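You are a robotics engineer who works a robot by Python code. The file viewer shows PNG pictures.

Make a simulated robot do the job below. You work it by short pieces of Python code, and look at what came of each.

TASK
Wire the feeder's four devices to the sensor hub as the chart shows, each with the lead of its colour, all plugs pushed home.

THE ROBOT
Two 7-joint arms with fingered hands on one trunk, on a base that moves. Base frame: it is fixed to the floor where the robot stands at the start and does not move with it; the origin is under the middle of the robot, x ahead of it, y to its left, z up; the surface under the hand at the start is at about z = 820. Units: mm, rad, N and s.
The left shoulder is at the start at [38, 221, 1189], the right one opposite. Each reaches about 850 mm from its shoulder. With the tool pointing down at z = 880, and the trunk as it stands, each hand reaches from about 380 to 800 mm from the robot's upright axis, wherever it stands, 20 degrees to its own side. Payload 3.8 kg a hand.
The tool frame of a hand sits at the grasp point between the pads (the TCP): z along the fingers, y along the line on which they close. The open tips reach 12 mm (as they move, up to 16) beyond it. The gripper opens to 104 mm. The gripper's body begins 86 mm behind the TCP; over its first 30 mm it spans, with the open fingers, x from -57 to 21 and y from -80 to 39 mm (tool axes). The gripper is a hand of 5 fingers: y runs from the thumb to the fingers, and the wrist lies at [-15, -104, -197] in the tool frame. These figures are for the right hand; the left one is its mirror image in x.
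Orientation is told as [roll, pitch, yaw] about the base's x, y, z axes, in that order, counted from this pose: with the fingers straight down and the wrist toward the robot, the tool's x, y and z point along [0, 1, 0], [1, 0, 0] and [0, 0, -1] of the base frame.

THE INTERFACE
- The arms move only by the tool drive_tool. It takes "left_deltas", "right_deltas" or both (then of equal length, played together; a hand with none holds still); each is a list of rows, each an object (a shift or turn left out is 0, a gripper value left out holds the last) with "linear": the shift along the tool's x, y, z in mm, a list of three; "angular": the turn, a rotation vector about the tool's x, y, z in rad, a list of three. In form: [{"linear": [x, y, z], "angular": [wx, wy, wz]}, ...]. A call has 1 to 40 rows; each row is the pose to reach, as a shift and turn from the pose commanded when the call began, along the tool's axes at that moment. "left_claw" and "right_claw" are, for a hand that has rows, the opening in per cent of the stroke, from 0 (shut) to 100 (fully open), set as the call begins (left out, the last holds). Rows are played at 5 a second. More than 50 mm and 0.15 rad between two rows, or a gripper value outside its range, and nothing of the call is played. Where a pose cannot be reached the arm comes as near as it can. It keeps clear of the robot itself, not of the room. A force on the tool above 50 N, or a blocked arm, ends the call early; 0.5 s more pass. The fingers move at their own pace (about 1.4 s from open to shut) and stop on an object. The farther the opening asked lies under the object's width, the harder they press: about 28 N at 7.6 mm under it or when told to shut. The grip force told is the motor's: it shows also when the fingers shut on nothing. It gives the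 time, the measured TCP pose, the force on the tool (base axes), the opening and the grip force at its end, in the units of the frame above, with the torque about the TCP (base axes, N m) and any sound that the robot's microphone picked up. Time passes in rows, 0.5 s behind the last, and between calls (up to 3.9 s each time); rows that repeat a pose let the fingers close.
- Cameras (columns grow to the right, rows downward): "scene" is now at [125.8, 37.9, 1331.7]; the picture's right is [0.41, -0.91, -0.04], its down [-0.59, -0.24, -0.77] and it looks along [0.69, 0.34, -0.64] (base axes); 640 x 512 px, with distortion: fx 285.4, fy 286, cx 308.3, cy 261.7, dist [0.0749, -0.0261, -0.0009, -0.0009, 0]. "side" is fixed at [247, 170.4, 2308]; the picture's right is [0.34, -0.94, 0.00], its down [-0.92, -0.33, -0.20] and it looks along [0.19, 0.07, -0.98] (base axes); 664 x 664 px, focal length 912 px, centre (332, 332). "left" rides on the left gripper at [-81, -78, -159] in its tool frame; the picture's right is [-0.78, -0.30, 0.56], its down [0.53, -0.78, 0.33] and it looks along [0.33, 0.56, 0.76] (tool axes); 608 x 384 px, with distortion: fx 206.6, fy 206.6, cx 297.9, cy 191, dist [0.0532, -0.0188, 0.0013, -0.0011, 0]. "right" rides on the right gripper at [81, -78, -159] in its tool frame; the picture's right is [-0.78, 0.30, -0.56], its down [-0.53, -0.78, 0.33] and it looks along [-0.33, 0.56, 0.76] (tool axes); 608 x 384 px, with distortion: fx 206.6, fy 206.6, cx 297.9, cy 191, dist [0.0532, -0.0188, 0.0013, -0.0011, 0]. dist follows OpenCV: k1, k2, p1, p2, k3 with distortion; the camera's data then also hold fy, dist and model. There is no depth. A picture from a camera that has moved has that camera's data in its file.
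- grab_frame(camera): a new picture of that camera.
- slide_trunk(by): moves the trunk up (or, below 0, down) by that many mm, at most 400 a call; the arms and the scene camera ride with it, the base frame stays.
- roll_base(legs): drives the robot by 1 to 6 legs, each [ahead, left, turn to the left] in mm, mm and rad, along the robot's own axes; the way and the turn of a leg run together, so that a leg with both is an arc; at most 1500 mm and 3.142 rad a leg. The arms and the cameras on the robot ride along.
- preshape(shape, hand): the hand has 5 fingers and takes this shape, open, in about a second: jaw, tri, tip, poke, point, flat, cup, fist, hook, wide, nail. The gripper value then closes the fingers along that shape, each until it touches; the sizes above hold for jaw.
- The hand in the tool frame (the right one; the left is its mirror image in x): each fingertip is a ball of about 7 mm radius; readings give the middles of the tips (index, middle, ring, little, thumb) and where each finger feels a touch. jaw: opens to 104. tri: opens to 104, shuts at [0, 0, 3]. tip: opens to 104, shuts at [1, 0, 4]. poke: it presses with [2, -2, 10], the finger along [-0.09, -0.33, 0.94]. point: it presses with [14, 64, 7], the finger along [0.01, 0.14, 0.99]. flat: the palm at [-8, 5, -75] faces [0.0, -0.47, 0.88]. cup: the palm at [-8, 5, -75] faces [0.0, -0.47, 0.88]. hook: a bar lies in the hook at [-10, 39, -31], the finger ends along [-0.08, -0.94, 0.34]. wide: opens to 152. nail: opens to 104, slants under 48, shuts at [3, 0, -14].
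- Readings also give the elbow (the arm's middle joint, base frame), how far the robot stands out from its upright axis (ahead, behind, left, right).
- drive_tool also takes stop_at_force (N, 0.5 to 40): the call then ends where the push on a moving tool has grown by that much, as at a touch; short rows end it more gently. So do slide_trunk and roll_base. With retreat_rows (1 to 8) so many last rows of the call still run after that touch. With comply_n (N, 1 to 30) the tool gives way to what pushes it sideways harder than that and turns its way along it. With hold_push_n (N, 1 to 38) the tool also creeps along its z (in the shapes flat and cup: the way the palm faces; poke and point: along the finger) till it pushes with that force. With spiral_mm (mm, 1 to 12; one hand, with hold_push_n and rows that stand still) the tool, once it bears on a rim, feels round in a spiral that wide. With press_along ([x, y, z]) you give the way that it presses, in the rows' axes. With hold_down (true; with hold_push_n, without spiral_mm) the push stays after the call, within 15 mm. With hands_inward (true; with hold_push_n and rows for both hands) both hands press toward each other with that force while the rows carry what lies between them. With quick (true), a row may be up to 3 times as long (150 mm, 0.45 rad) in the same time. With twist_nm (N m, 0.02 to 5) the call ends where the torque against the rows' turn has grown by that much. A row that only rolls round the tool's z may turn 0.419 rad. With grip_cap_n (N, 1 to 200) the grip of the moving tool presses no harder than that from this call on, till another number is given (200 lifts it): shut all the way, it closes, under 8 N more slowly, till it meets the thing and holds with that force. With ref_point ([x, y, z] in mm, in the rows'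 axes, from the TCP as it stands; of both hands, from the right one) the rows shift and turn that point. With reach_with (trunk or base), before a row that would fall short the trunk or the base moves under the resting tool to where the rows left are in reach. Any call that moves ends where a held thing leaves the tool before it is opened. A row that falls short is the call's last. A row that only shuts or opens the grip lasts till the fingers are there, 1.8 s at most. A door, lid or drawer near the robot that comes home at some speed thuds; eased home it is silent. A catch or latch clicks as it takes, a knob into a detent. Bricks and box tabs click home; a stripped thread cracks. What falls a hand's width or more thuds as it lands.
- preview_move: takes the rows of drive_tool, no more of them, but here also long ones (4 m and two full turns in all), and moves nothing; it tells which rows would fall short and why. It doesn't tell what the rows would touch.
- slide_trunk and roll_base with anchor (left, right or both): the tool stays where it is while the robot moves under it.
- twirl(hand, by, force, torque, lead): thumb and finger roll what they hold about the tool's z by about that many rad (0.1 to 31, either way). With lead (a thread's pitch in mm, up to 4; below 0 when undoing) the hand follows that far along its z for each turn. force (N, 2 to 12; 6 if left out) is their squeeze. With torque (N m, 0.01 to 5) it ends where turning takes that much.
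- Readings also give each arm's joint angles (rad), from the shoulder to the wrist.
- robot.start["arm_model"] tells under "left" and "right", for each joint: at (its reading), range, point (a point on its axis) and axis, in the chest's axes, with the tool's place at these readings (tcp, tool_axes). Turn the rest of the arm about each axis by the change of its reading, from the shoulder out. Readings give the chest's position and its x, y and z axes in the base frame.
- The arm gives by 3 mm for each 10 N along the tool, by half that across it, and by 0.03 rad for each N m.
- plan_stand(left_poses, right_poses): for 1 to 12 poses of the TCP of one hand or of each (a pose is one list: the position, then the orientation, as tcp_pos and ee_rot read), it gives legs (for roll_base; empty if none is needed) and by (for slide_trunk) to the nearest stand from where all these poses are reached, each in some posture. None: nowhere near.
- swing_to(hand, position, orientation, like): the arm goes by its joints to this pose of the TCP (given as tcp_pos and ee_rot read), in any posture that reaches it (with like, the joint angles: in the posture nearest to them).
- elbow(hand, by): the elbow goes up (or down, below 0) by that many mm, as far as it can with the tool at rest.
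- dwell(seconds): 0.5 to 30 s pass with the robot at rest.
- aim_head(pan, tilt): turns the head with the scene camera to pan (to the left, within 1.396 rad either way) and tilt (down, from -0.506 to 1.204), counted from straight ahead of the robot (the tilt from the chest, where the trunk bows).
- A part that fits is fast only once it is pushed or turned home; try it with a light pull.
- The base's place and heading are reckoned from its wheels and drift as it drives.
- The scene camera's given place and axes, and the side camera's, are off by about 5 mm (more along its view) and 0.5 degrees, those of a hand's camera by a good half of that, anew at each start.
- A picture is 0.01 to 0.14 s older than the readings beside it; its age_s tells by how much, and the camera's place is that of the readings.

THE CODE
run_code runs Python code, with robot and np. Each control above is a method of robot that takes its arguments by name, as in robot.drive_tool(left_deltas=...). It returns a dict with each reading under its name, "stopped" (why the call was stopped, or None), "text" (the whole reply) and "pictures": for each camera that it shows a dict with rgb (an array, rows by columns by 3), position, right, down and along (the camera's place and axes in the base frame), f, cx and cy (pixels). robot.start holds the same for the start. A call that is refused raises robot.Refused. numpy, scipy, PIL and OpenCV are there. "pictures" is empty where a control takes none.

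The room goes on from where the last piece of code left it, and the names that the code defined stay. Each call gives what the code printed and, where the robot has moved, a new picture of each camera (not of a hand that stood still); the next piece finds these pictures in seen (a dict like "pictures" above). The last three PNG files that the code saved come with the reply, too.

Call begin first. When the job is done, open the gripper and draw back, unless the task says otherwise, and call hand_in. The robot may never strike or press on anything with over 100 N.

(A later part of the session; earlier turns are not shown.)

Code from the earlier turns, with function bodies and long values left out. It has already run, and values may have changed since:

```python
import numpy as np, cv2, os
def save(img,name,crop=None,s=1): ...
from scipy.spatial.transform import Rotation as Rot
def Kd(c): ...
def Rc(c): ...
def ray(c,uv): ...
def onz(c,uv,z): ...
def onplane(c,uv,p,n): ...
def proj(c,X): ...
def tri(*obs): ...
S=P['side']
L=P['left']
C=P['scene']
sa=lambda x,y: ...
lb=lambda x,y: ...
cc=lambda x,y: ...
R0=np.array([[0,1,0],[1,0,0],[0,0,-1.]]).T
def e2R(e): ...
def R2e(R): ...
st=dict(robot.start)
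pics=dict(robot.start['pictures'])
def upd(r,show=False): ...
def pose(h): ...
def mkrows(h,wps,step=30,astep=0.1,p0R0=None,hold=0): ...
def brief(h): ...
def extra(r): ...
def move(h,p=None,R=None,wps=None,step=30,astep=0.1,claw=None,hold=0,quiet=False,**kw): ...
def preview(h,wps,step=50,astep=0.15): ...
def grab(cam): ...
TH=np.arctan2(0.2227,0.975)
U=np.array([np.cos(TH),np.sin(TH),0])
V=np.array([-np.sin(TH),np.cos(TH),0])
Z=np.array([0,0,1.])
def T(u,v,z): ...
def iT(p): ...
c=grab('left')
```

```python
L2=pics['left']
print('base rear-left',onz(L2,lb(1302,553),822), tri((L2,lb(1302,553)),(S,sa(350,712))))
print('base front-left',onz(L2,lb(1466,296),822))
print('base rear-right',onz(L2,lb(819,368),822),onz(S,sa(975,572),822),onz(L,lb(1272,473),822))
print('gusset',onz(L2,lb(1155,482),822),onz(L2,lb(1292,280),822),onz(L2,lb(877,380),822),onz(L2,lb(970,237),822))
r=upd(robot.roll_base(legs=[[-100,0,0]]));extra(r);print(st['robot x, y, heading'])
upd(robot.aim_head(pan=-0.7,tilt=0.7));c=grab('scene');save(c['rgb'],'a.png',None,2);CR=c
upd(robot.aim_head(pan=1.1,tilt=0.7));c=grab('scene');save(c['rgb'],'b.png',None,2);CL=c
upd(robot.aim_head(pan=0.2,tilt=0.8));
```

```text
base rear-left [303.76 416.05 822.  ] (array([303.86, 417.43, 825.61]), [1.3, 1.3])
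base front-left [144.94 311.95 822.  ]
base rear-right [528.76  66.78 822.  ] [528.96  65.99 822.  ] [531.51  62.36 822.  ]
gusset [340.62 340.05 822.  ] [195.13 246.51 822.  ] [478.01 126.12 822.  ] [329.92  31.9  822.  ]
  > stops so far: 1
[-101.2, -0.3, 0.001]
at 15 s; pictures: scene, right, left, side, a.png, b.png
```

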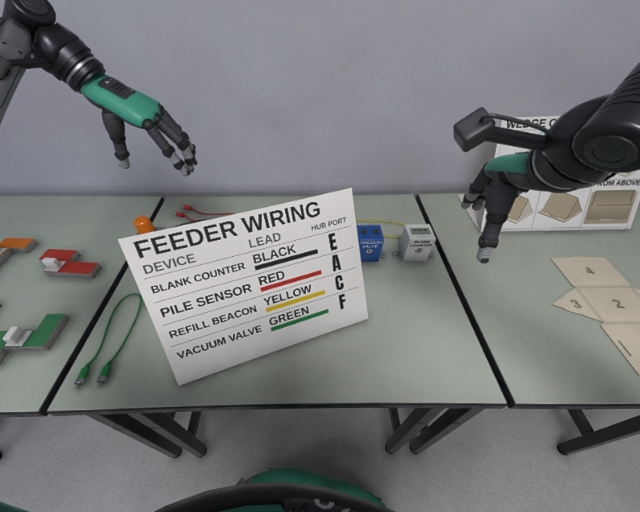

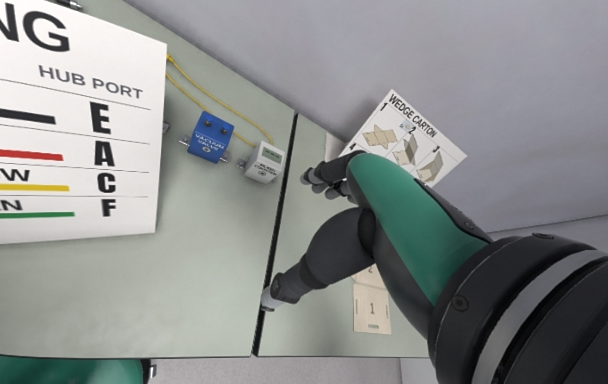

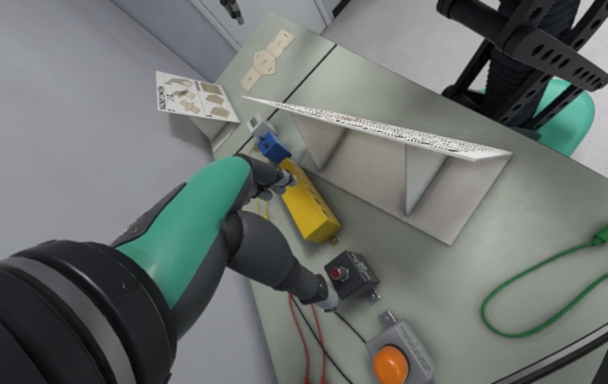

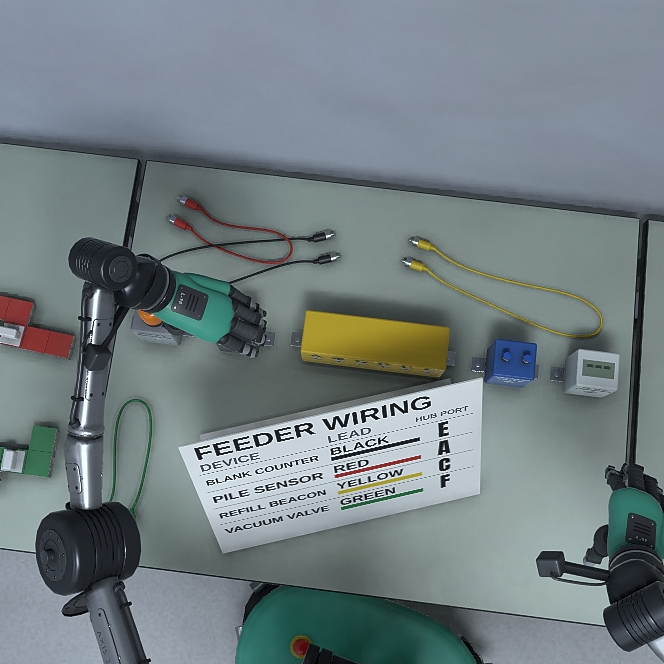

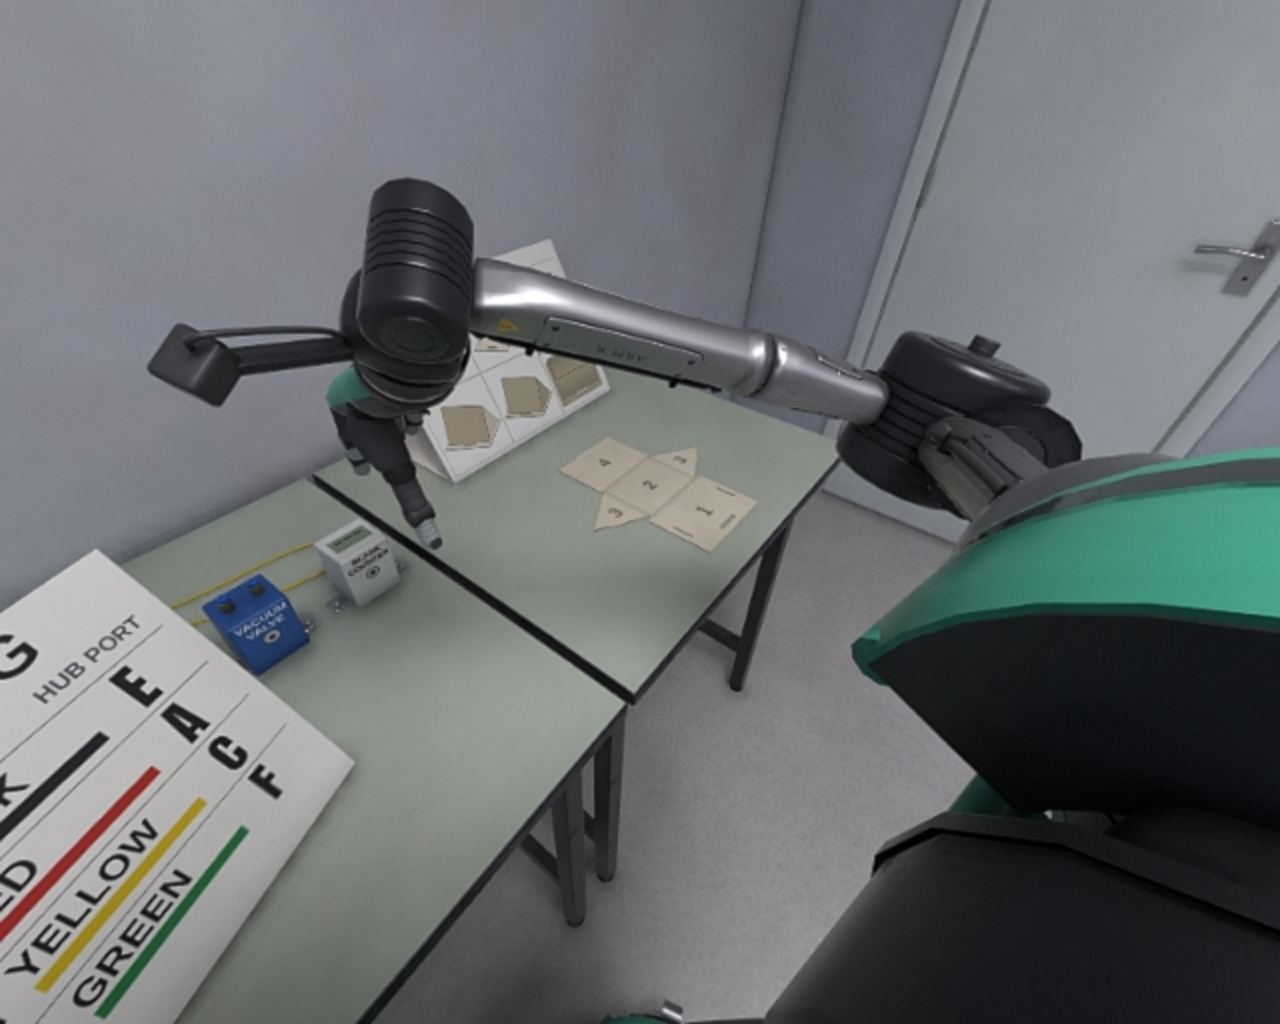

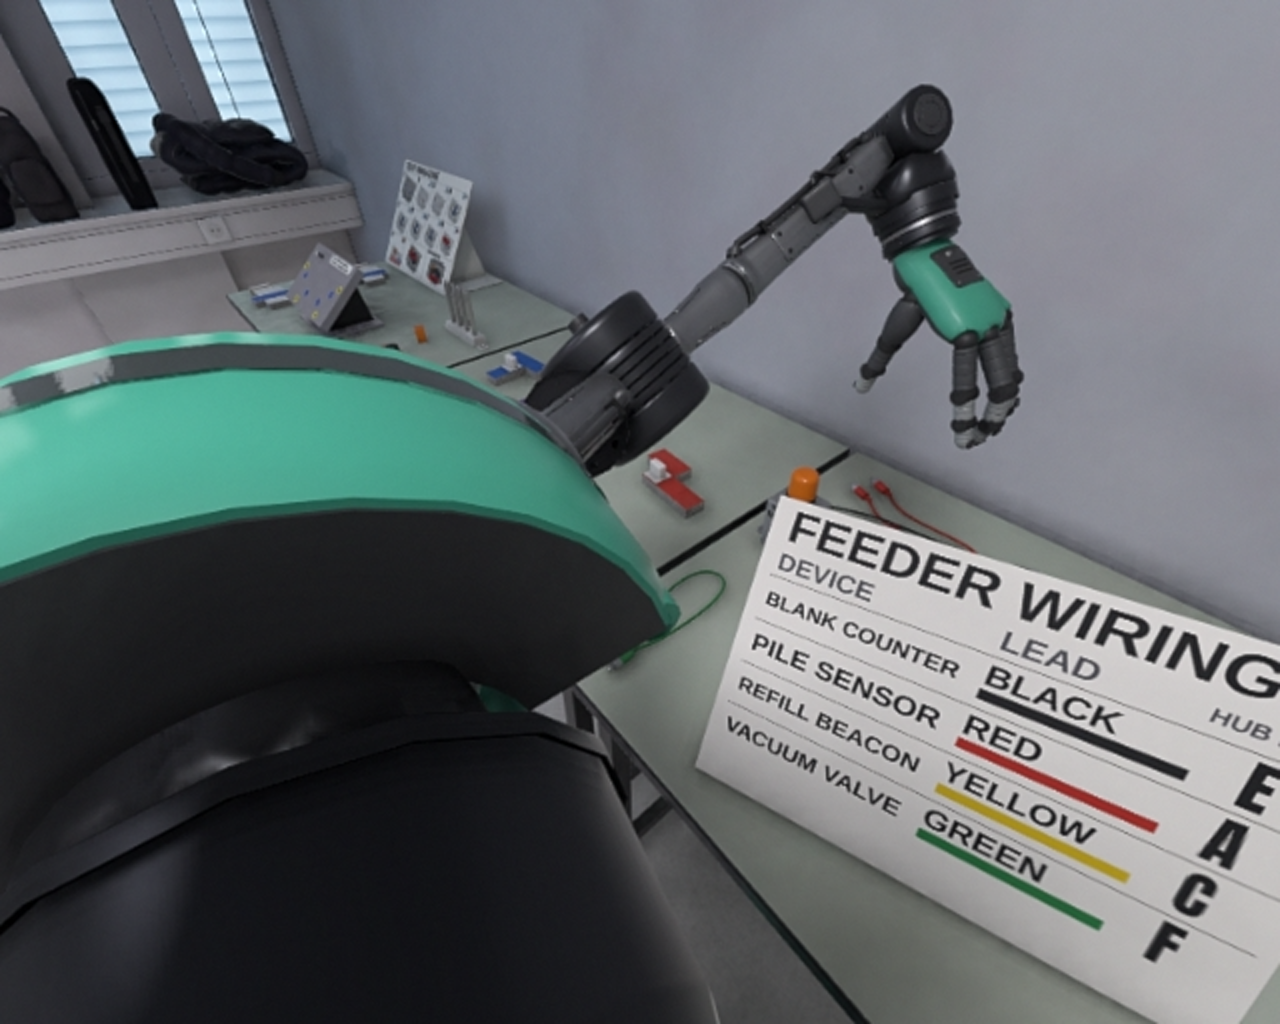

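```python
for n,p in dict(c4a=(560,470),c4b=(608,438),c3=(594,531),c1a=(712,550),c1b=(759,502),c3b=(696,447),chartBL=(455,483),chartBR=(611,390),tFL=(634,698),tFR=(845,445),tBL=(314,474),ourFR=(625,704)).items():
    print(n,iT(onz(CR,(p[0]/2,p[1]/2),820)))
for n,p in dict(FL=(144,313,820),FR=(369,-42,820),RL=(304,417,820),RR=(529,66,820),TL=(273,396,1081),TR=(496,38.5,1081)).items(): print(n,iT(p))
S1=pics['side']
save(S1['rgb'],'a.png',(280,200,640,420),4)
save(S1['rgb'],'b.png',(90,170,350,380),5)
# top-down mosaic helper
def ortho(c,u0,u1,v0,v1,z,s=2):
    us=np.arange(u1,u0,-1/s);vs=np.arange(v1,v0,-1/s)
    uu,vv=np.meshgrid(us,vs,indexing='ij')
    X=uu[...,None]*U+vv[...,None]*V+z*Z
    return warp(c,X)
def warp(c,X):
    K,d=Kd(c);Y=(X-c['position'])@Rc(c)
    x=Y[...,0]/Y[...,2];y=Y[...,1]/Y[...,2];r2=x*x+y*y
    k=1+d[0]*r2+d[1]*r2*r2
    xd=x*k+2*d[2]*x*y+d[3]*(r2+2*x*x);yd=y*k+d[2]*(r2+2*y*y)+2*d[3]*x*y
    mx=(K[0,0]*xd+K[0,2]).astype(np.float32);my=(K[1,1]*yd+K[1,2]).astype(np.float32)
    bad=(Y[...,2]<=0)|(r2>3.6);mx[bad]=-100
    return cv2.remap(c['rgb'],mx,my,cv2.INTER_CUBIC)
```

```text
c4a [ 531.33 -647.89  820.  ]
c4b [ 528.26 -781.59  820.  ]
c3 [ 384.68 -560.94  820.  ]
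c1a [ 218.9  -638.37  820.  ]
c1b [ 215.46 -786.57  820.  ]
c3b [ 381.77 -860.68  820.  ]
chartBL [ 643.69 -508.98  820.  ]
chartBR [ 636.63 -931.85  820.  ]
tFL [ 165.84 -364.19  820.  ]
tFR [  166.58 -1039.82   820.  ]
tBL [ 842.08 -379.54  820.  ]
ourFR [ 169.56 -351.52  820.  ]
FL [210.08 273.08 820.  ]
FR [ 350.38 -123.11  820.  ]
RL [389.22 338.84 820.  ]
RR [530.41 -53.45 820.  ]
TL [ 354.33  325.27 1081.  ]
TR [ 492.12  -72.91 1081.  ]
at 15 s; pictures: a.png, b.png
```

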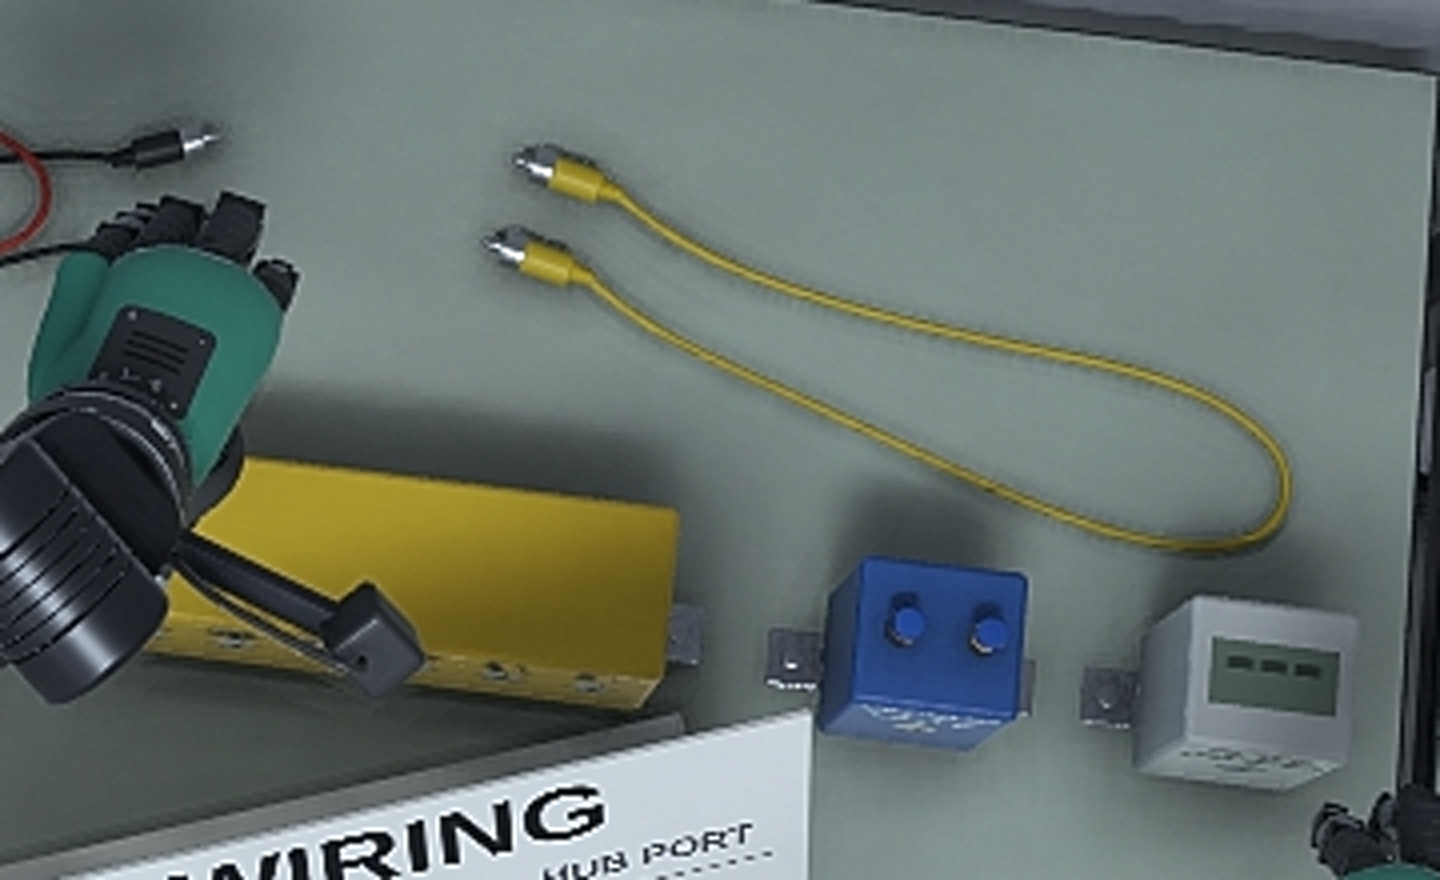

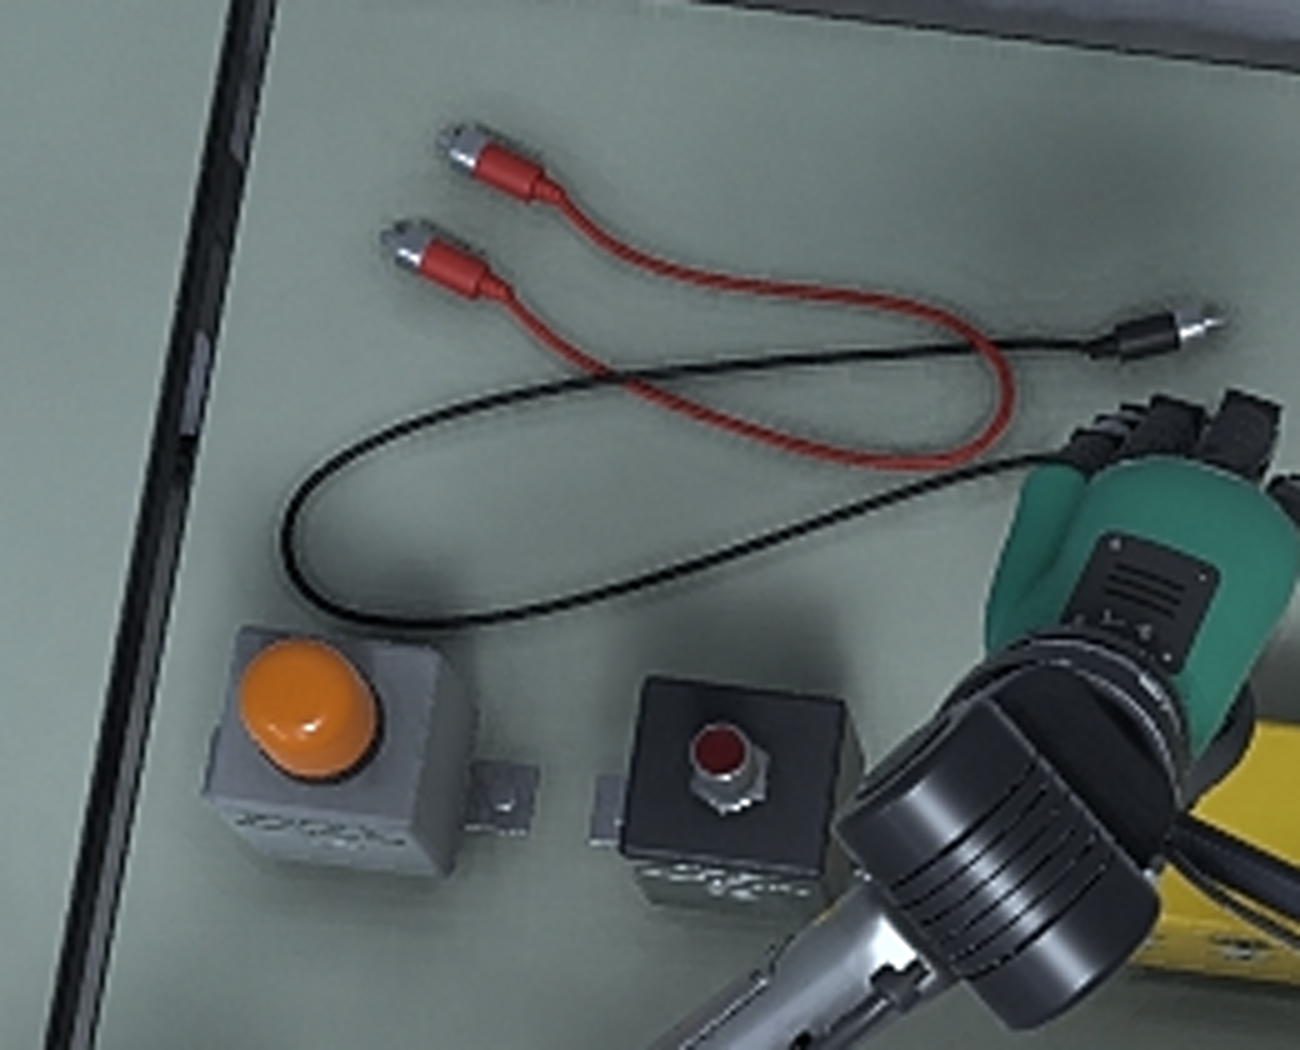

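```python
r=move('left',(420,450,1180),e2R([0,0,0.3]))
r=move('left',(380,560,1180),e2R([0,0,0.9]))
c=grab('left');save(c['rgb'],'a.png',None,2)
save(ortho(c,150,900,300,1400,820,1),'b.png')
```

```text
left t 18.9 p [418.6, 450.0, 1178.7] e [0.002, -0.002, 0.299] F [0.1, -0.4, 0.1] M [-0.01, 0.0, -0.01] open 103.7 g 0.1 elb [29.0, 484.6, 1218.7]
  > left joints allow a turn about the tool's z of: [1.745, -2.094]
  > stops so far: 1
left t 20.8 p [382.1, 560.8, 1178.6] e [0.002, 0.004, 0.902] F [0.1, -0.2, -0.1] M [0.0, 0.01, -0.01] open 103.7 g 0.0 elb [8.7, 498.7, 1232.9]
  > left joints allow a turn about the tool's z of: [1.92, -0.698]
  > stops so far: 1
at 21 s; pictures: scene, left, side, a.png, b.png
```

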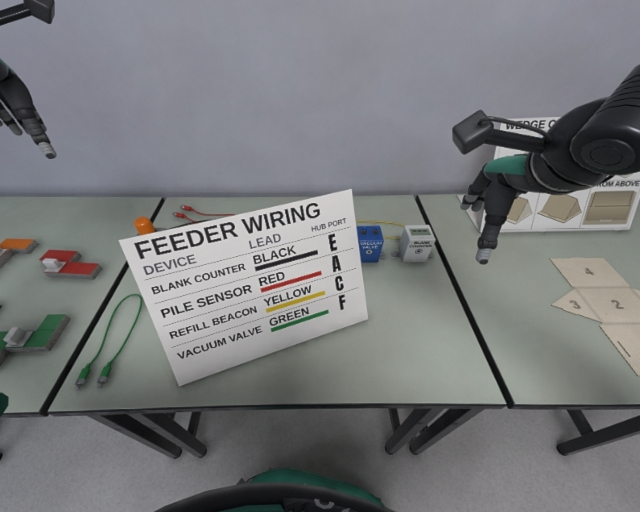

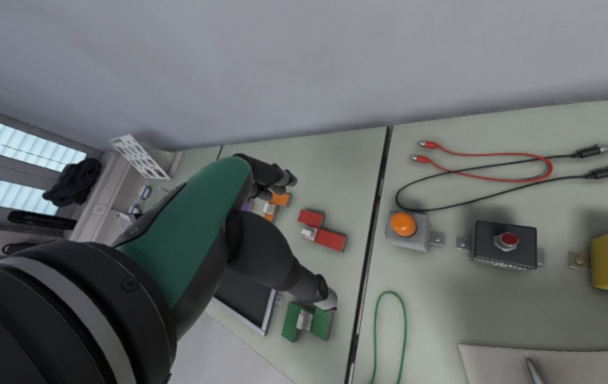

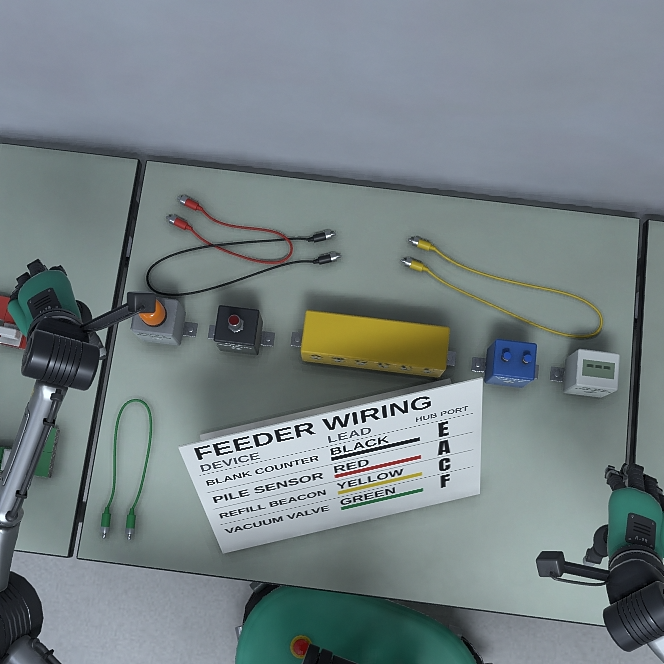

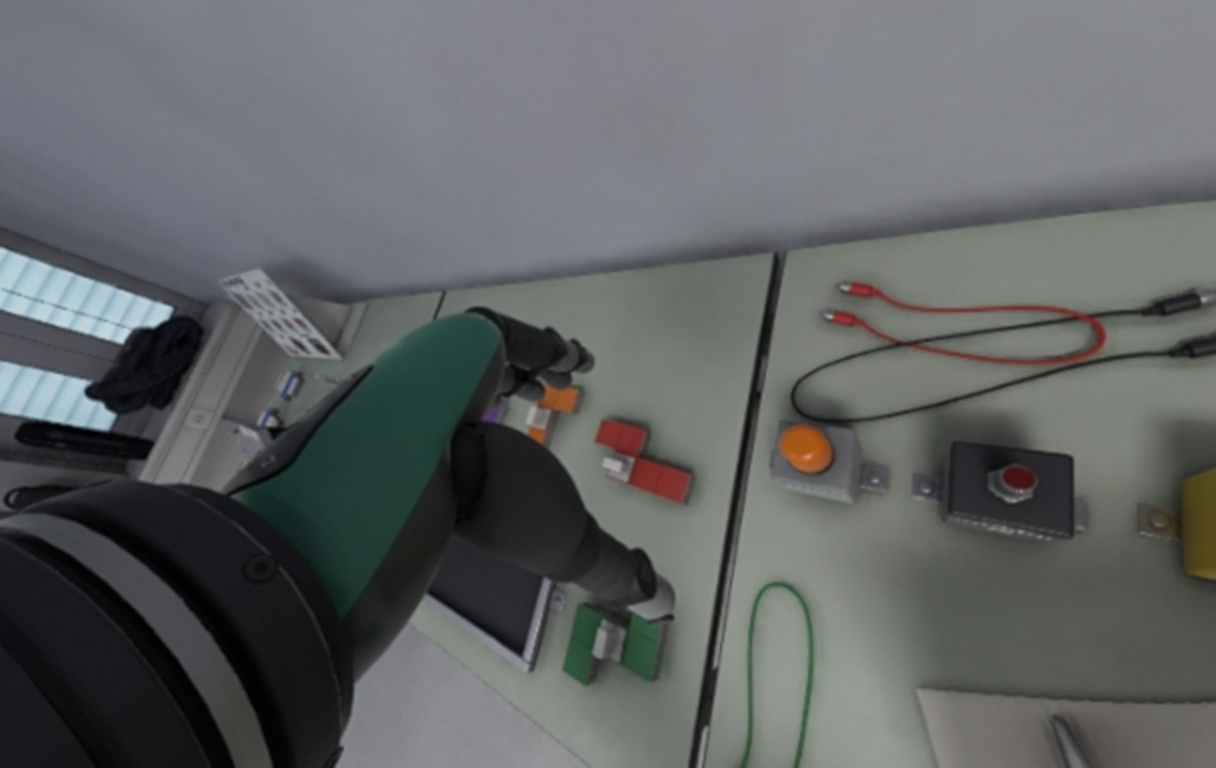

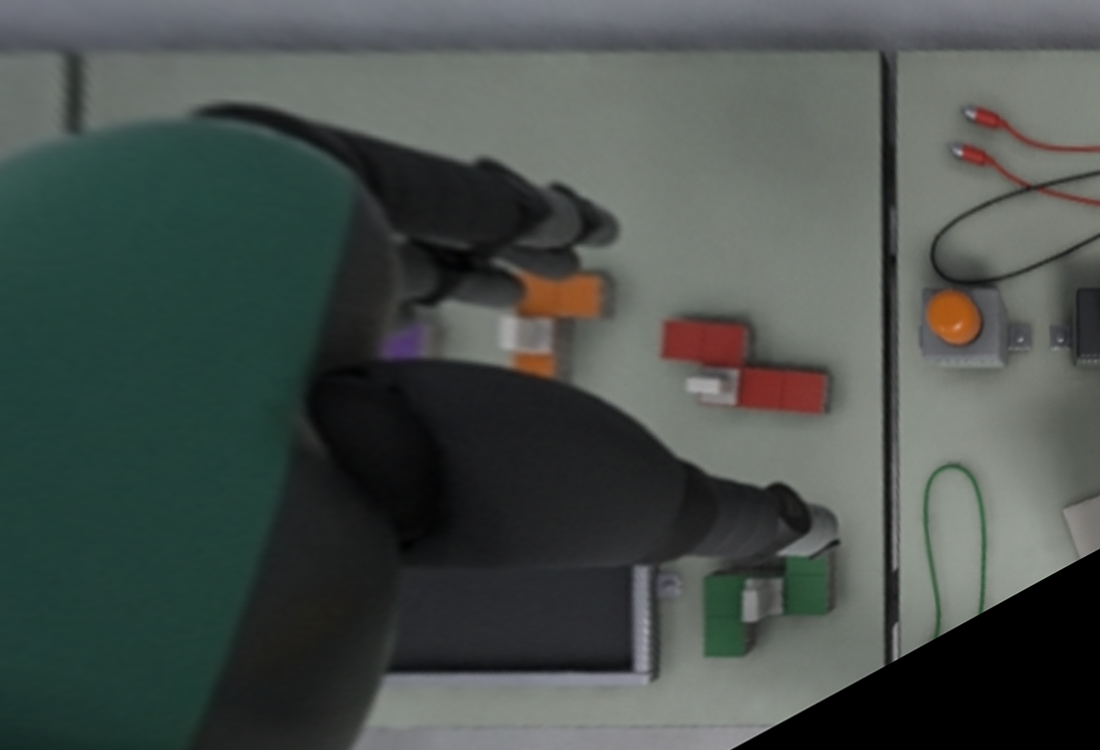

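```python
pics.update(seen)
Cn=pics['scene'];Sn=pics['side']
print(tri((Cn,(119.5,239.5)),(Sn,(179,445.3)),(C,cc(287,243))))
print(tri((Cn,(351.5,189.5)),(Sn,(482.7,378.5)),(C,cc(1060,157))))
TL=np.array([273,396,1081.]);TR=np.array([496,38.5,1081.])
w=(TL-TR)/np.linalg.norm(TL-TR); n=np.array([w[1],-w[0],0]); print(w,n,np.arctan2(n[1],n[0]))
def Rchart(yaw,lean=np.radians(30)):
    n=np.array([np.cos(yaw),np.sin(yaw),0])
    z=-np.sin(lean)*n-np.cos(lean)*Z; y=np.cos(lean)*n-np.sin(lean)*Z
    return np.array([np.cross(y,z),y,z]).T
yaw0=np.arctan2(n[1],n[0])
Rg=Rchart(yaw0); M=(TL+TR)/2
pg=M+Rg[:,2]*35+Rg[:,1]*2.5+w*5
print(pg,R2e(Rg))
Re=Rchart(TH-np.pi/2); pe=T(400,-358-151+15,pg[2])
print(pe)
preview('right',[((372,-155,1190),None),(pg-Rg[:,2]*100,Rg),(pg,Rg),(pg-n*40,Rg),(pg-n*40+Z*150,Rg),(pe+Z*150,Re),(pe,Re)],step=200,astep=0.6)
```

```text
(array([ 273.79,  394.19, 1081.68]), [3.6, 4.0, 0.4])
(array([ 496.  ,   36.69, 1081.38]), [3.8, 5.9, 2.1])
[-0.53  0.85  0.  ] [0.85 0.53 0.  ] 0.5577188124264555
[ 368.84  213.38 1049.44] [-0.    0.52  0.56]
[ 499.96 -392.53 1049.44]
right hand would fall short: row 4, 5 (row 4: joint 2 at its end (1 is at the shoulder); short by 68.0 mm and 0.14 rad; another posture of the arm reaches the last pose; with reach_with the robot looks for a place from which the rows are in reach)
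right fingertips at the last pose, as now bent (base frame): [[516.0, -439.0, 1019.0], [499.0, -443.0, 1018.0], [483.0, -449.0, 1021.0], [470.0, -460.0, 1039.0], [487.0, -342.0, 1078.0]]
at 21 s; pictures: scene, side
```

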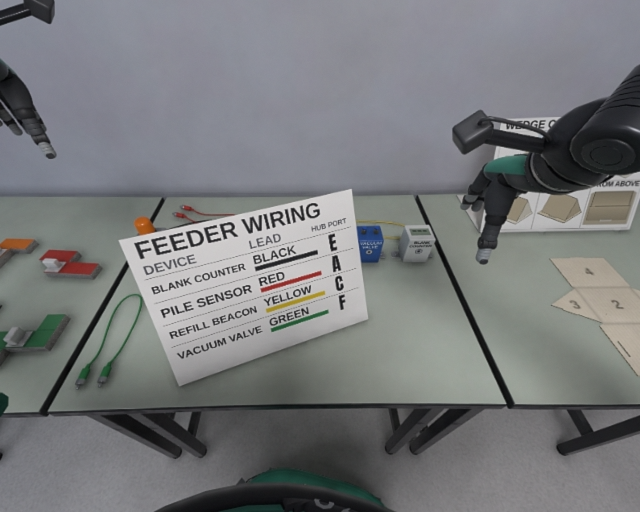

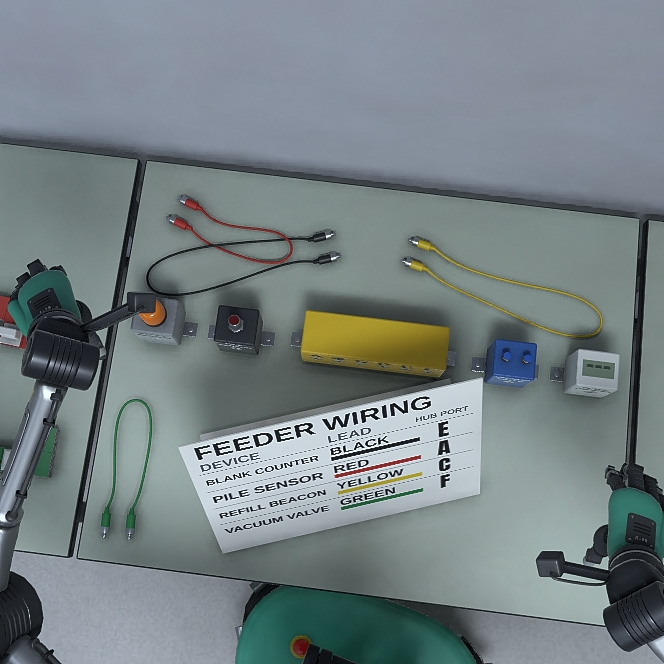

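```python
from scipy.optimize import least_squares
AM={h:{k:np.array(v,float) for k,v in robot.start['arm_model'][h].items()} for h in ('left','right')}
def chest(): return np.array(st['chest position'],float),np.array(st['chest axes'],float).T
def rodr(a,t):
    a=a/np.linalg.norm(a);K=np.array([[0,-a[2],a[1]],[a[2],0,-a[0]],[-a[1],a[0],0]])
    return np.eye(3)+np.sin(t)*K+(1-np.cos(t))*K@K
def fk(h,q,ch=None):
    m=AM[h];cp,cR=ch or chest()
    R=cR.copy();t=cp.copy();pts=[]
    for i in range(7):
        pts.append(R@m['point'][i]+t)
        Ri=rodr(m['axis'][i],q[i]-m['at'][i]);t=R@(m['point'][i]-Ri@m['point'][i])+t;R=R@Ri
    return R@m['tcp']+t,R@m['tool_axes'].T,np.array(pts)
for h in ('left','right'):
    p,R,pts=fk(h,st[h+'_joint angles']);print(p,st[h+'_tcp_pos'],R2e(R),st[h+'_ee_rot'],pts[3],st[h+'_elbow'])
def ik(h,p,R,q0=None,ch=None,wm=1.0):
    m=AM[h];lo,hi=m['range'].T;mid=(lo+hi)/2;half=(hi-lo)/2
    q0=np.clip(st[h+'_joint angles'] if q0 is None else q0,lo+1e-3,hi-1e-3)
    def f(q):
        a,b,_=fk(h,q,ch)
        return np.r_[a-p,300*Rot.from_matrix(b.T@R).as_rotvec(),wm*((q-mid)/half)**3]
    s=least_squares(f,q0,bounds=(lo,hi),max_nfev=60)
    q=s.x;e=f(q);return q,np.linalg.norm(e[:3]),np.linalg.norm(e[3:6])/300,np.min(np.minimum(q-lo,hi-q))
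def mkch(x,y,hd,z=1275,bow=0.033):
    Rz=rodr(Z,hd);return np.array([x,y,0])+Rz@np.array([-20+(bow-0.033)*290,0,z]),Rz@rodr(np.array([0,1.,0]),bow)
def chk(h,wps,ch=None,q=None):
    for p,R in wps:
        q,ep,er,mg=ik(h,np.array(p,float),R,q,ch)
        print('  q',q,'err %.1f %.2f margin %.2f'%(ep,er,mg),'elb',iT(fk(h,q,ch)[2][3]).round(),'wr',iT(fk(h,q,ch)[2][5]).round())
    return q
print(st['chest position'],st['chest axes'])
for b in [(-100,0,0),(-110,150,0.22),(-130,250,0.22),(-100,100,0.5)]:
    print(b);chk('right',[(pg-Rg[:,2]*80,Rg),(pg,Rg),(pg-n*40+Z*150,Rg)],mkch(*b))
for b in [(-100,0,0),(-110,150,0.22),(-50,-150,0.22),(-50,-150,0)]:
    print(b);chk('right',[(pe+Z*150,Re),(pe,Re)],mkch(*b))
```

```text
[ 382.01  560.54 1181.45] [382.1, 560.8, 1178.6] [0.  0.  0.9] [0.002, 0.004, 0.902] [  10.84  496.86 1234.5 ] [8.7, 498.7, 1232.9]
[ 373.14 -154.35 1123.09] [373.3, -153.7, 1121.5] [ 0.  0. -0.] [0.002, 0.0, 0.0] [ 107.44 -437.99 1219.22] [108.0, -437.0, 1216.4]
[-120.0, 0.5, 1280.8] [[0.9995, 0.0005, -0.0313], [-0.0005, 1.0, -0.0002], [0.0313, 0.0002, 0.9995]]
(-100, 0, 0)
  q [ 1.74 -0.4  -1.57  0.58 -1.52  1.44 -2.7 ] err 40.4 0.10 margin 0.00 elb [ 152. -117. 1309.] wr [ 409.   88. 1337.]
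  q [ 1.6  -0.4  -1.57  0.63 -1.63  1.42 -2.66] err 14.6 0.04 margin 0.00 elb [ 155. -117. 1273.] wr [ 403.  100. 1272.]
  q [ 1.94 -0.4  -1.58  0.62 -1.34  1.63 -2.66] err 0.2 0.00 margin 0.00 elb [ 141. -114. 1358.] wr [ 382.  101. 1422.]
(-110, 150, 0.22)
  q [ 1.81  0.29 -1.69  1.19 -1.43  1.48 -2.59] err 0.0 0.00 margin 0.41 elb [ 227. -108. 1330.] wr [ 458.  128. 1342.]
  q [ 1.71  0.43 -1.72  1.46 -1.54  1.38 -2.45] err 0.0 0.00 margin 0.55 elb [ 221. -147. 1299.] wr [ 420.  114. 1272.]
  q [ 2.03  0.5  -1.7   1.54 -1.28  1.57 -2.44] err 0.0 0.00 margin 0.44 elb [ 192. -165. 1383.] wr [ 382.  101. 1422.]
(-130, 250, 0.22)
  q [ 1.81  0.57 -1.69  1.36 -1.45  1.49 -2.69] err 0.0 0.00 margin 0.31 elb [ 204.  -82. 1325.] wr [ 458.  128. 1342.]
  q [ 1.69  0.71 -1.7   1.59 -1.57  1.4  -2.59] err 0.0 0.00 margin 0.41 elb [ 187. -118. 1292.] wr [ 420.  114. 1272.]
  q [ 2.03  0.77 -1.69  1.67 -1.32  1.62 -2.59] err 0.0 0.00 margin 0.39 elb [ 157. -133. 1365.] wr [ 382.  101. 1422.]
(-100, 100, 0.5)
  q [ 1.85  0.59 -1.73  1.43 -1.45  1.49 -2.37] err 0.0 0.00 margin 0.51 elb [ 284. -152. 1332.] wr [ 458.  128. 1342.]
  q [ 1.72  0.7  -1.72  1.66 -1.58  1.41 -2.24] err 0.0 0.00 margin 0.60 elb [ 280. -183. 1298.] wr [ 420.  114. 1272.]
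  q [ 2.08  0.74 -1.73  1.73 -1.3   1.6  -2.23] err 0.0 0.00 margin 0.40 elb [ 255. -199. 1377.] wr [ 382.  101. 1422.]
(-100, 0, 0)
  q [ 1.92  0.57 -1.78  0.52 -1.53  1.75 -1.88] err 0.0 0.00 margin 0.26 elb [  87. -384. 1349.] wr [ 385. -502. 1422.]
  q [ 1.65  0.72 -1.69  0.78 -1.61  1.52 -1.74] err 0.0 0.00 margin 0.49 elb [  67. -417. 1281.] wr [ 385. -502. 1272.]
(-110, 150, 0.22)
  q [ 1.89  0.86 -1.25  0.19 -2.17  1.73 -2.3 ] err 16.4 0.04 margin 0.16 elb [ 144. -255. 1342.] wr [ 368. -484. 1418.]
  q [ 1.56  0.89 -1.33  0.19 -1.88  1.5  -2.28] err 5.1 0.01 margin 0.16 elb [ 149. -261. 1273.] wr [ 379. -496. 1272.]
(-50, -150, 0.22)
  q [ 2.13  1.08 -1.85  1.5  -1.46  1.82 -1.19] err 0.0 0.00 margin 0.18 elb [  80. -601. 1349.] wr [ 385. -502. 1422.]
  q [ 1.69  1.17 -1.68  1.62 -1.65  1.59 -1.13] err 0.0 0.00 margin 0.42 elb [  76. -615. 1283.] wr [ 385. -502. 1272.]
(-50, -150, 0)
  q [ 2.07  0.7  -1.89  1.24 -1.35  1.72 -1.3 ] err 0.0 0.00 margin 0.29 elb [  65. -566. 1376.] wr [ 385. -502. 1422.]
  q [ 1.73  0.78 -1.77  1.37 -1.57  1.53 -1.22] err 0.0 0.00 margin 0.48 elb [  68. -586. 1298.] wr [ 385. -502. 1272.]
at 21 s; pictures: none, as the robot has not moved
```

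```python
def goto(u,v,hd=None,**kw):
    hd=TH if hd is None else hd
    x,y,h0=st['robot x, y, heading'];tgt=T(u,v,0)
    d=rodr(Z,-h0)@(tgt-np.array([x,y,0]))
    legs=[]
    if abs(hd-h0)>0.03:
        legs=[[float(d[0]),float(d[1]),0.0],[0,0,float(hd-h0)]]
    else: legs=[[float(d[0]),float(d[1]),0.0]]
    r=upd(robot.roll_base(legs=legs,**kw));extra(r)
    x,y,h0=st['robot x, y, heading'];print('base',iT([x,y,0]),h0)
move('right',(372,-155,1200),None)
goto(-80,170)
move('right',pg-Rg[:,2]*110,Rg,claw=60)
```

```text
right t 21.8 p [370.7, -155.3, 1201.4] e [0.002, 0.0, 0.002] F [-0.3, 0.6, -0.4] M [0.0, -0.03, 0.01] open 103.9 g 0.0 elb [124.6, -428.7, 1246.9]
  > right joints allow a turn about the tool's z of: [5.411, -0.698]
  > stops so far: 1
  > stops so far: 1
base [-81.66 168.82   0.  ] 0.237
right t 26.6 p [417.1, 242.4, 1144.4] e [-0.004, 0.525, 0.556] F [0.1, -0.2, -0.6] M [0.03, 0.0, -0.03] open 63.4 g 0.1 elb [244.7, -19.7, 1274.0]
  > right joints allow a turn about the tool's z of: [1.222, -0.175]
  > stops so far: 1
at 27 s; pictures: scene, right, left, side
```

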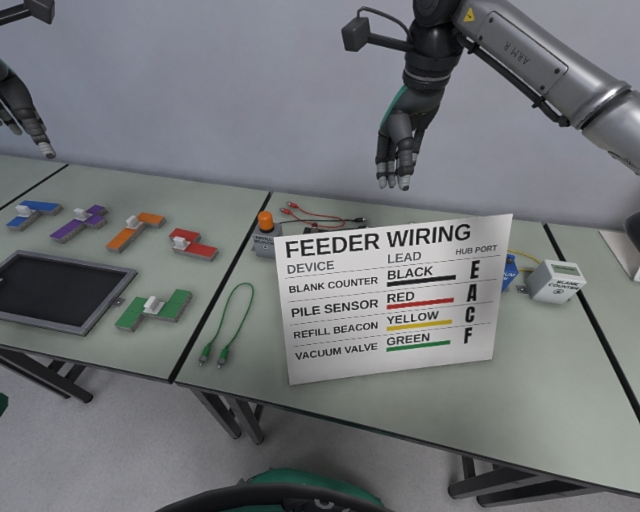

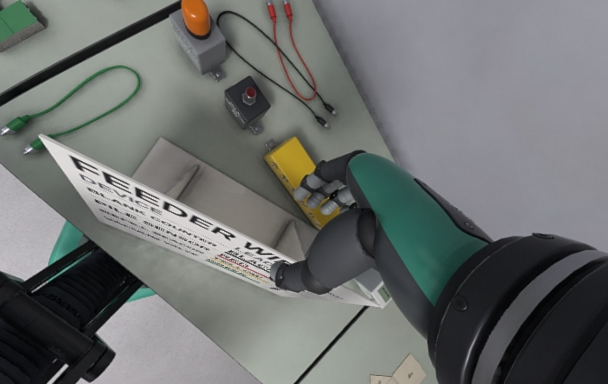

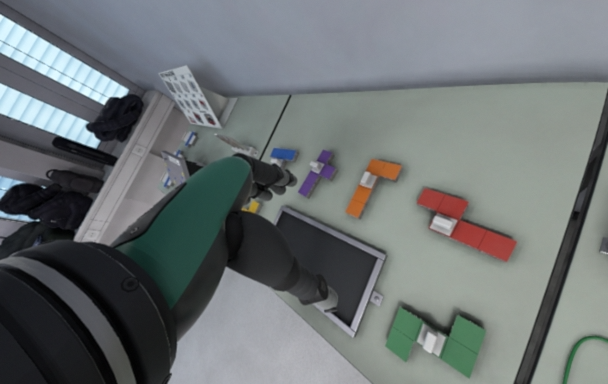

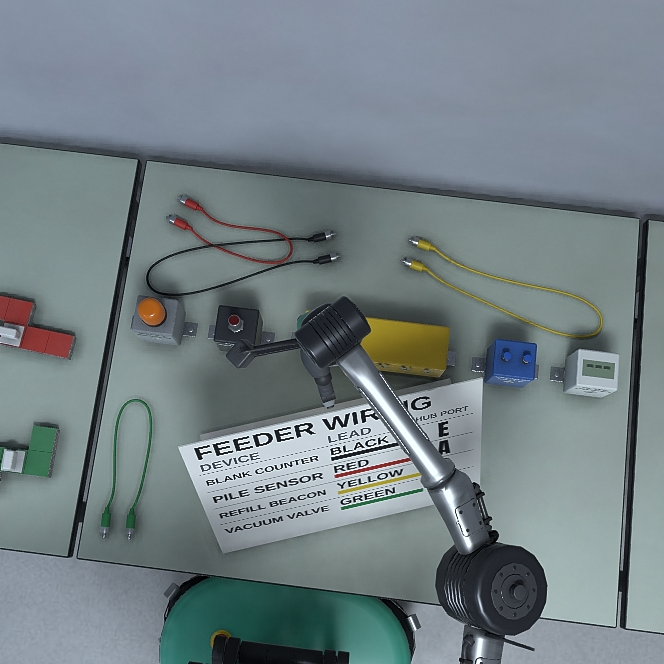

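```python
pics.update(seen);Cn=pics['scene'];Rn=pics['right']
print('TL',tri((Cn,(273.5,237.5)),(Rn,(38.5,135.5))),'TR',tri((Cn,(513,214)),(Rn,(384,308))))
print(proj(Rn,[TL,TR]),proj(Cn,[TL,TR]))
move('right',pg,Rg,step=10,stop_at_force=4)
print(st['right_fingertips'])
```

```text
TL (array([ 268.04,  392.9 , 1085.04]), [4.2, 4.2]) TR (array([ 505.92,   28.94, 1077.82]), [2.1, 2.1])
[[ 52.51 134.67]
 [377.43 307.17]] [[271.31 235.88]
 [508.95 213.62]]
right t 31.4 p [367.8, 210.5, 1049.1] e [0.002, 0.52, 0.558] F [0.5, -0.7, 0.4] M [-0.01, 0.02, -0.01] open 63.4 g 0.0 elb [239.5, -91.6, 1224.8]
  > right joints allow a turn about the tool's z of: [1.571, -0.349]
  > stops so far: 1
[[6.0, 39.6, 4.3], [-10.8, 38.1, 3.3], [-26.6, 38.7, 0.6], [-42.5, 41.4, -12.4], [0.2, -38.6, 3.7]]
at 31 s; pictures: scene, right, side
```

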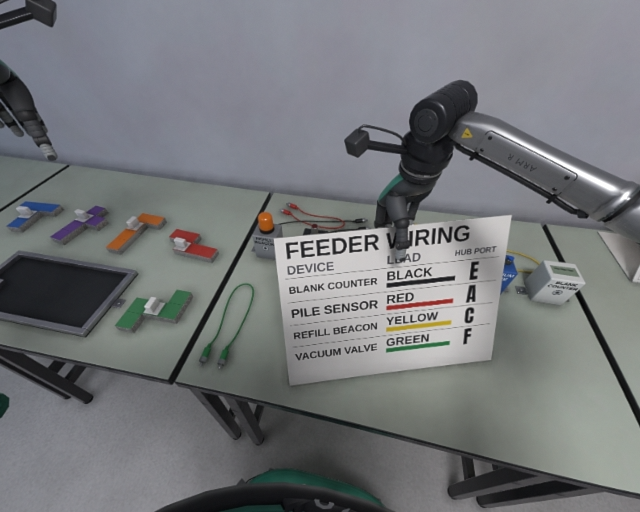

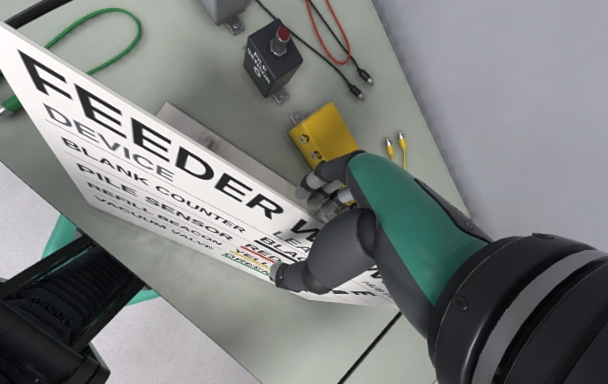

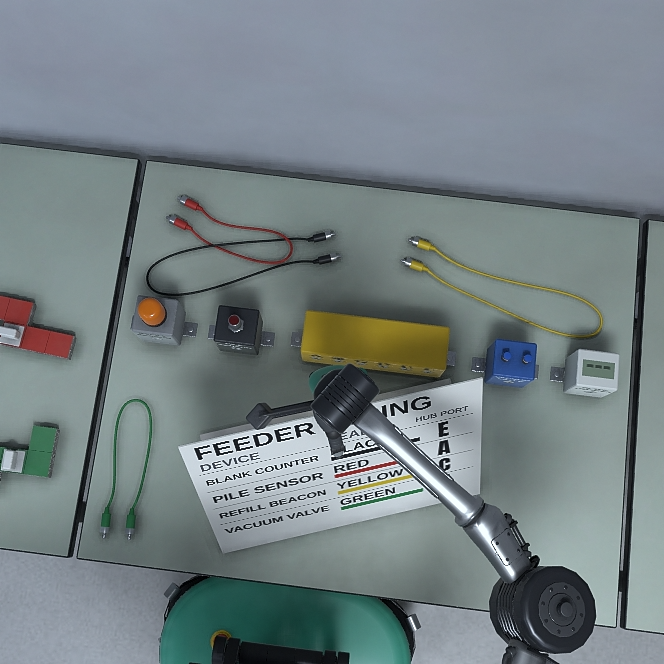

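```python
def grip(h,claw,n=8,**kw):
    r=upd(robot.drive_tool(**{h+'_deltas':[dict(linear=[0,0,0])]*n,h+'_claw':claw},**kw));brief(h);extra(r);print('  tips',st[h+'_fingertips']);return r
grip('right',20,4)
grip('right',0,6)
```

```text
right t 33.1 p [367.9, 210.6, 1049.1] e [0.004, 0.522, 0.557] F [-0.4, -0.6, 0.7] M [0.01, 0.0, 0.02] open 20.1 g 0.1 elb [239.5, -91.6, 1224.8]
  > left_mean force: [0.14, 0.13, -0.16]
  > right_mean force: [-0.05, -0.3, 0.17]
  > right joints allow a turn about the tool's z of: [1.571, -0.349]
  > stops so far: 1
  tips [[6.0, 17.8, 4.1], [-11.2, 16.5, 4.3], [-27.0, 17.6, -0.5], [-42.9, 20.2, -11.9], [0.5, -17.1, 2.8]]
right t 35.4 p [367.9, 210.5, 1048.9] e [0.006, 0.522, 0.564] F [0.5, -0.4, 0.1] M [0.09, 0.11, 0.12] open 0.1 g 28.0 elb [241.0, -90.7, 1221.0]
  > left_mean force: [0.05, -0.18, -0.1]
  > right_mean force: [-0.2, -0.2, 0.24]
  > right_touch: [[7.6, -0.9, 2.8], [-10.3, -0.5, 2.2], [-27.7, -1.3, 1.3], [-42.6, -0.7, -11.8], [0.4, -4.0, 2.2]]
  > right joints allow a turn about the tool's z of: [1.571, -0.349]
  > stops so far: 1
  tips [[7.4, 3.0, 2.8], [-9.5, 3.8, 1.9], [-28.3, 3.1, 0.8], [-43.1, 3.3, -12.2], [0.0, -9.3, 1.9]]
at 35 s; pictures: scene, right, side
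```

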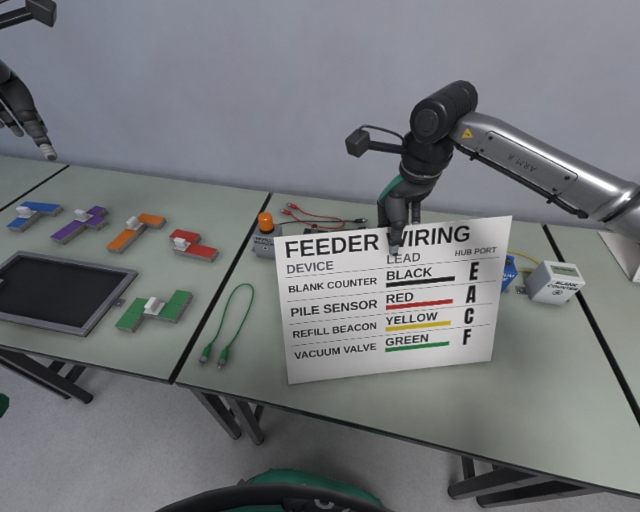

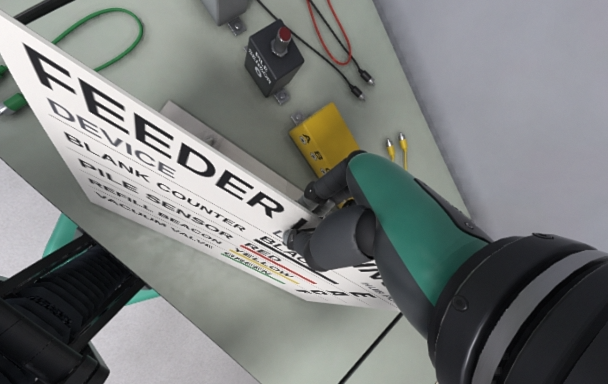

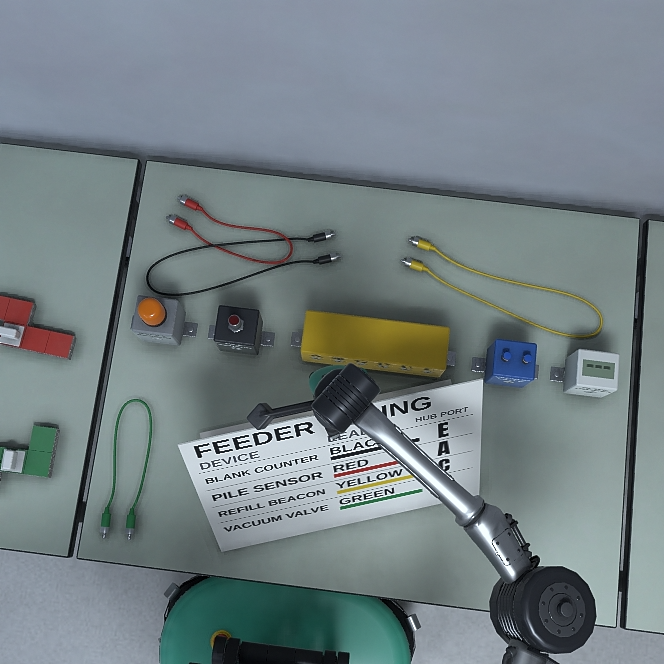

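```python
p,R=pose('right');pg_act,Rg_act=p.copy(),R.copy()
move('right',wps=[(p-n*30+Z*3,None),(p-n*35+Z*25,None)],step=6,stop_at_force=12,hold=3)
```

```text
right t 38.2 p [338.6, 193.7, 1074.9] e [-0.001, 0.526, 0.556] F [-0.1, 0.5, -2.3] M [0.09, -0.06, -0.02] open 0.1 g 28.2 elb [237.5, -116.0, 1228.6]
  > left_mean force: [0.21, 0.3, 0.01]
  > right_mean force: [-0.04, -0.1, -2.14]
  > right_touch: [[6.1, 0.7, 3.6], [-10.3, -0.6, 3.4], [-26.4, -4.0, 0.4], -, [0.4, -2.4, 1.5]]
  > right joints allow a turn about the tool's z of: [1.745, -0.524]
  > stops so far: 1
at 38 s; pictures: scene, right, side
```

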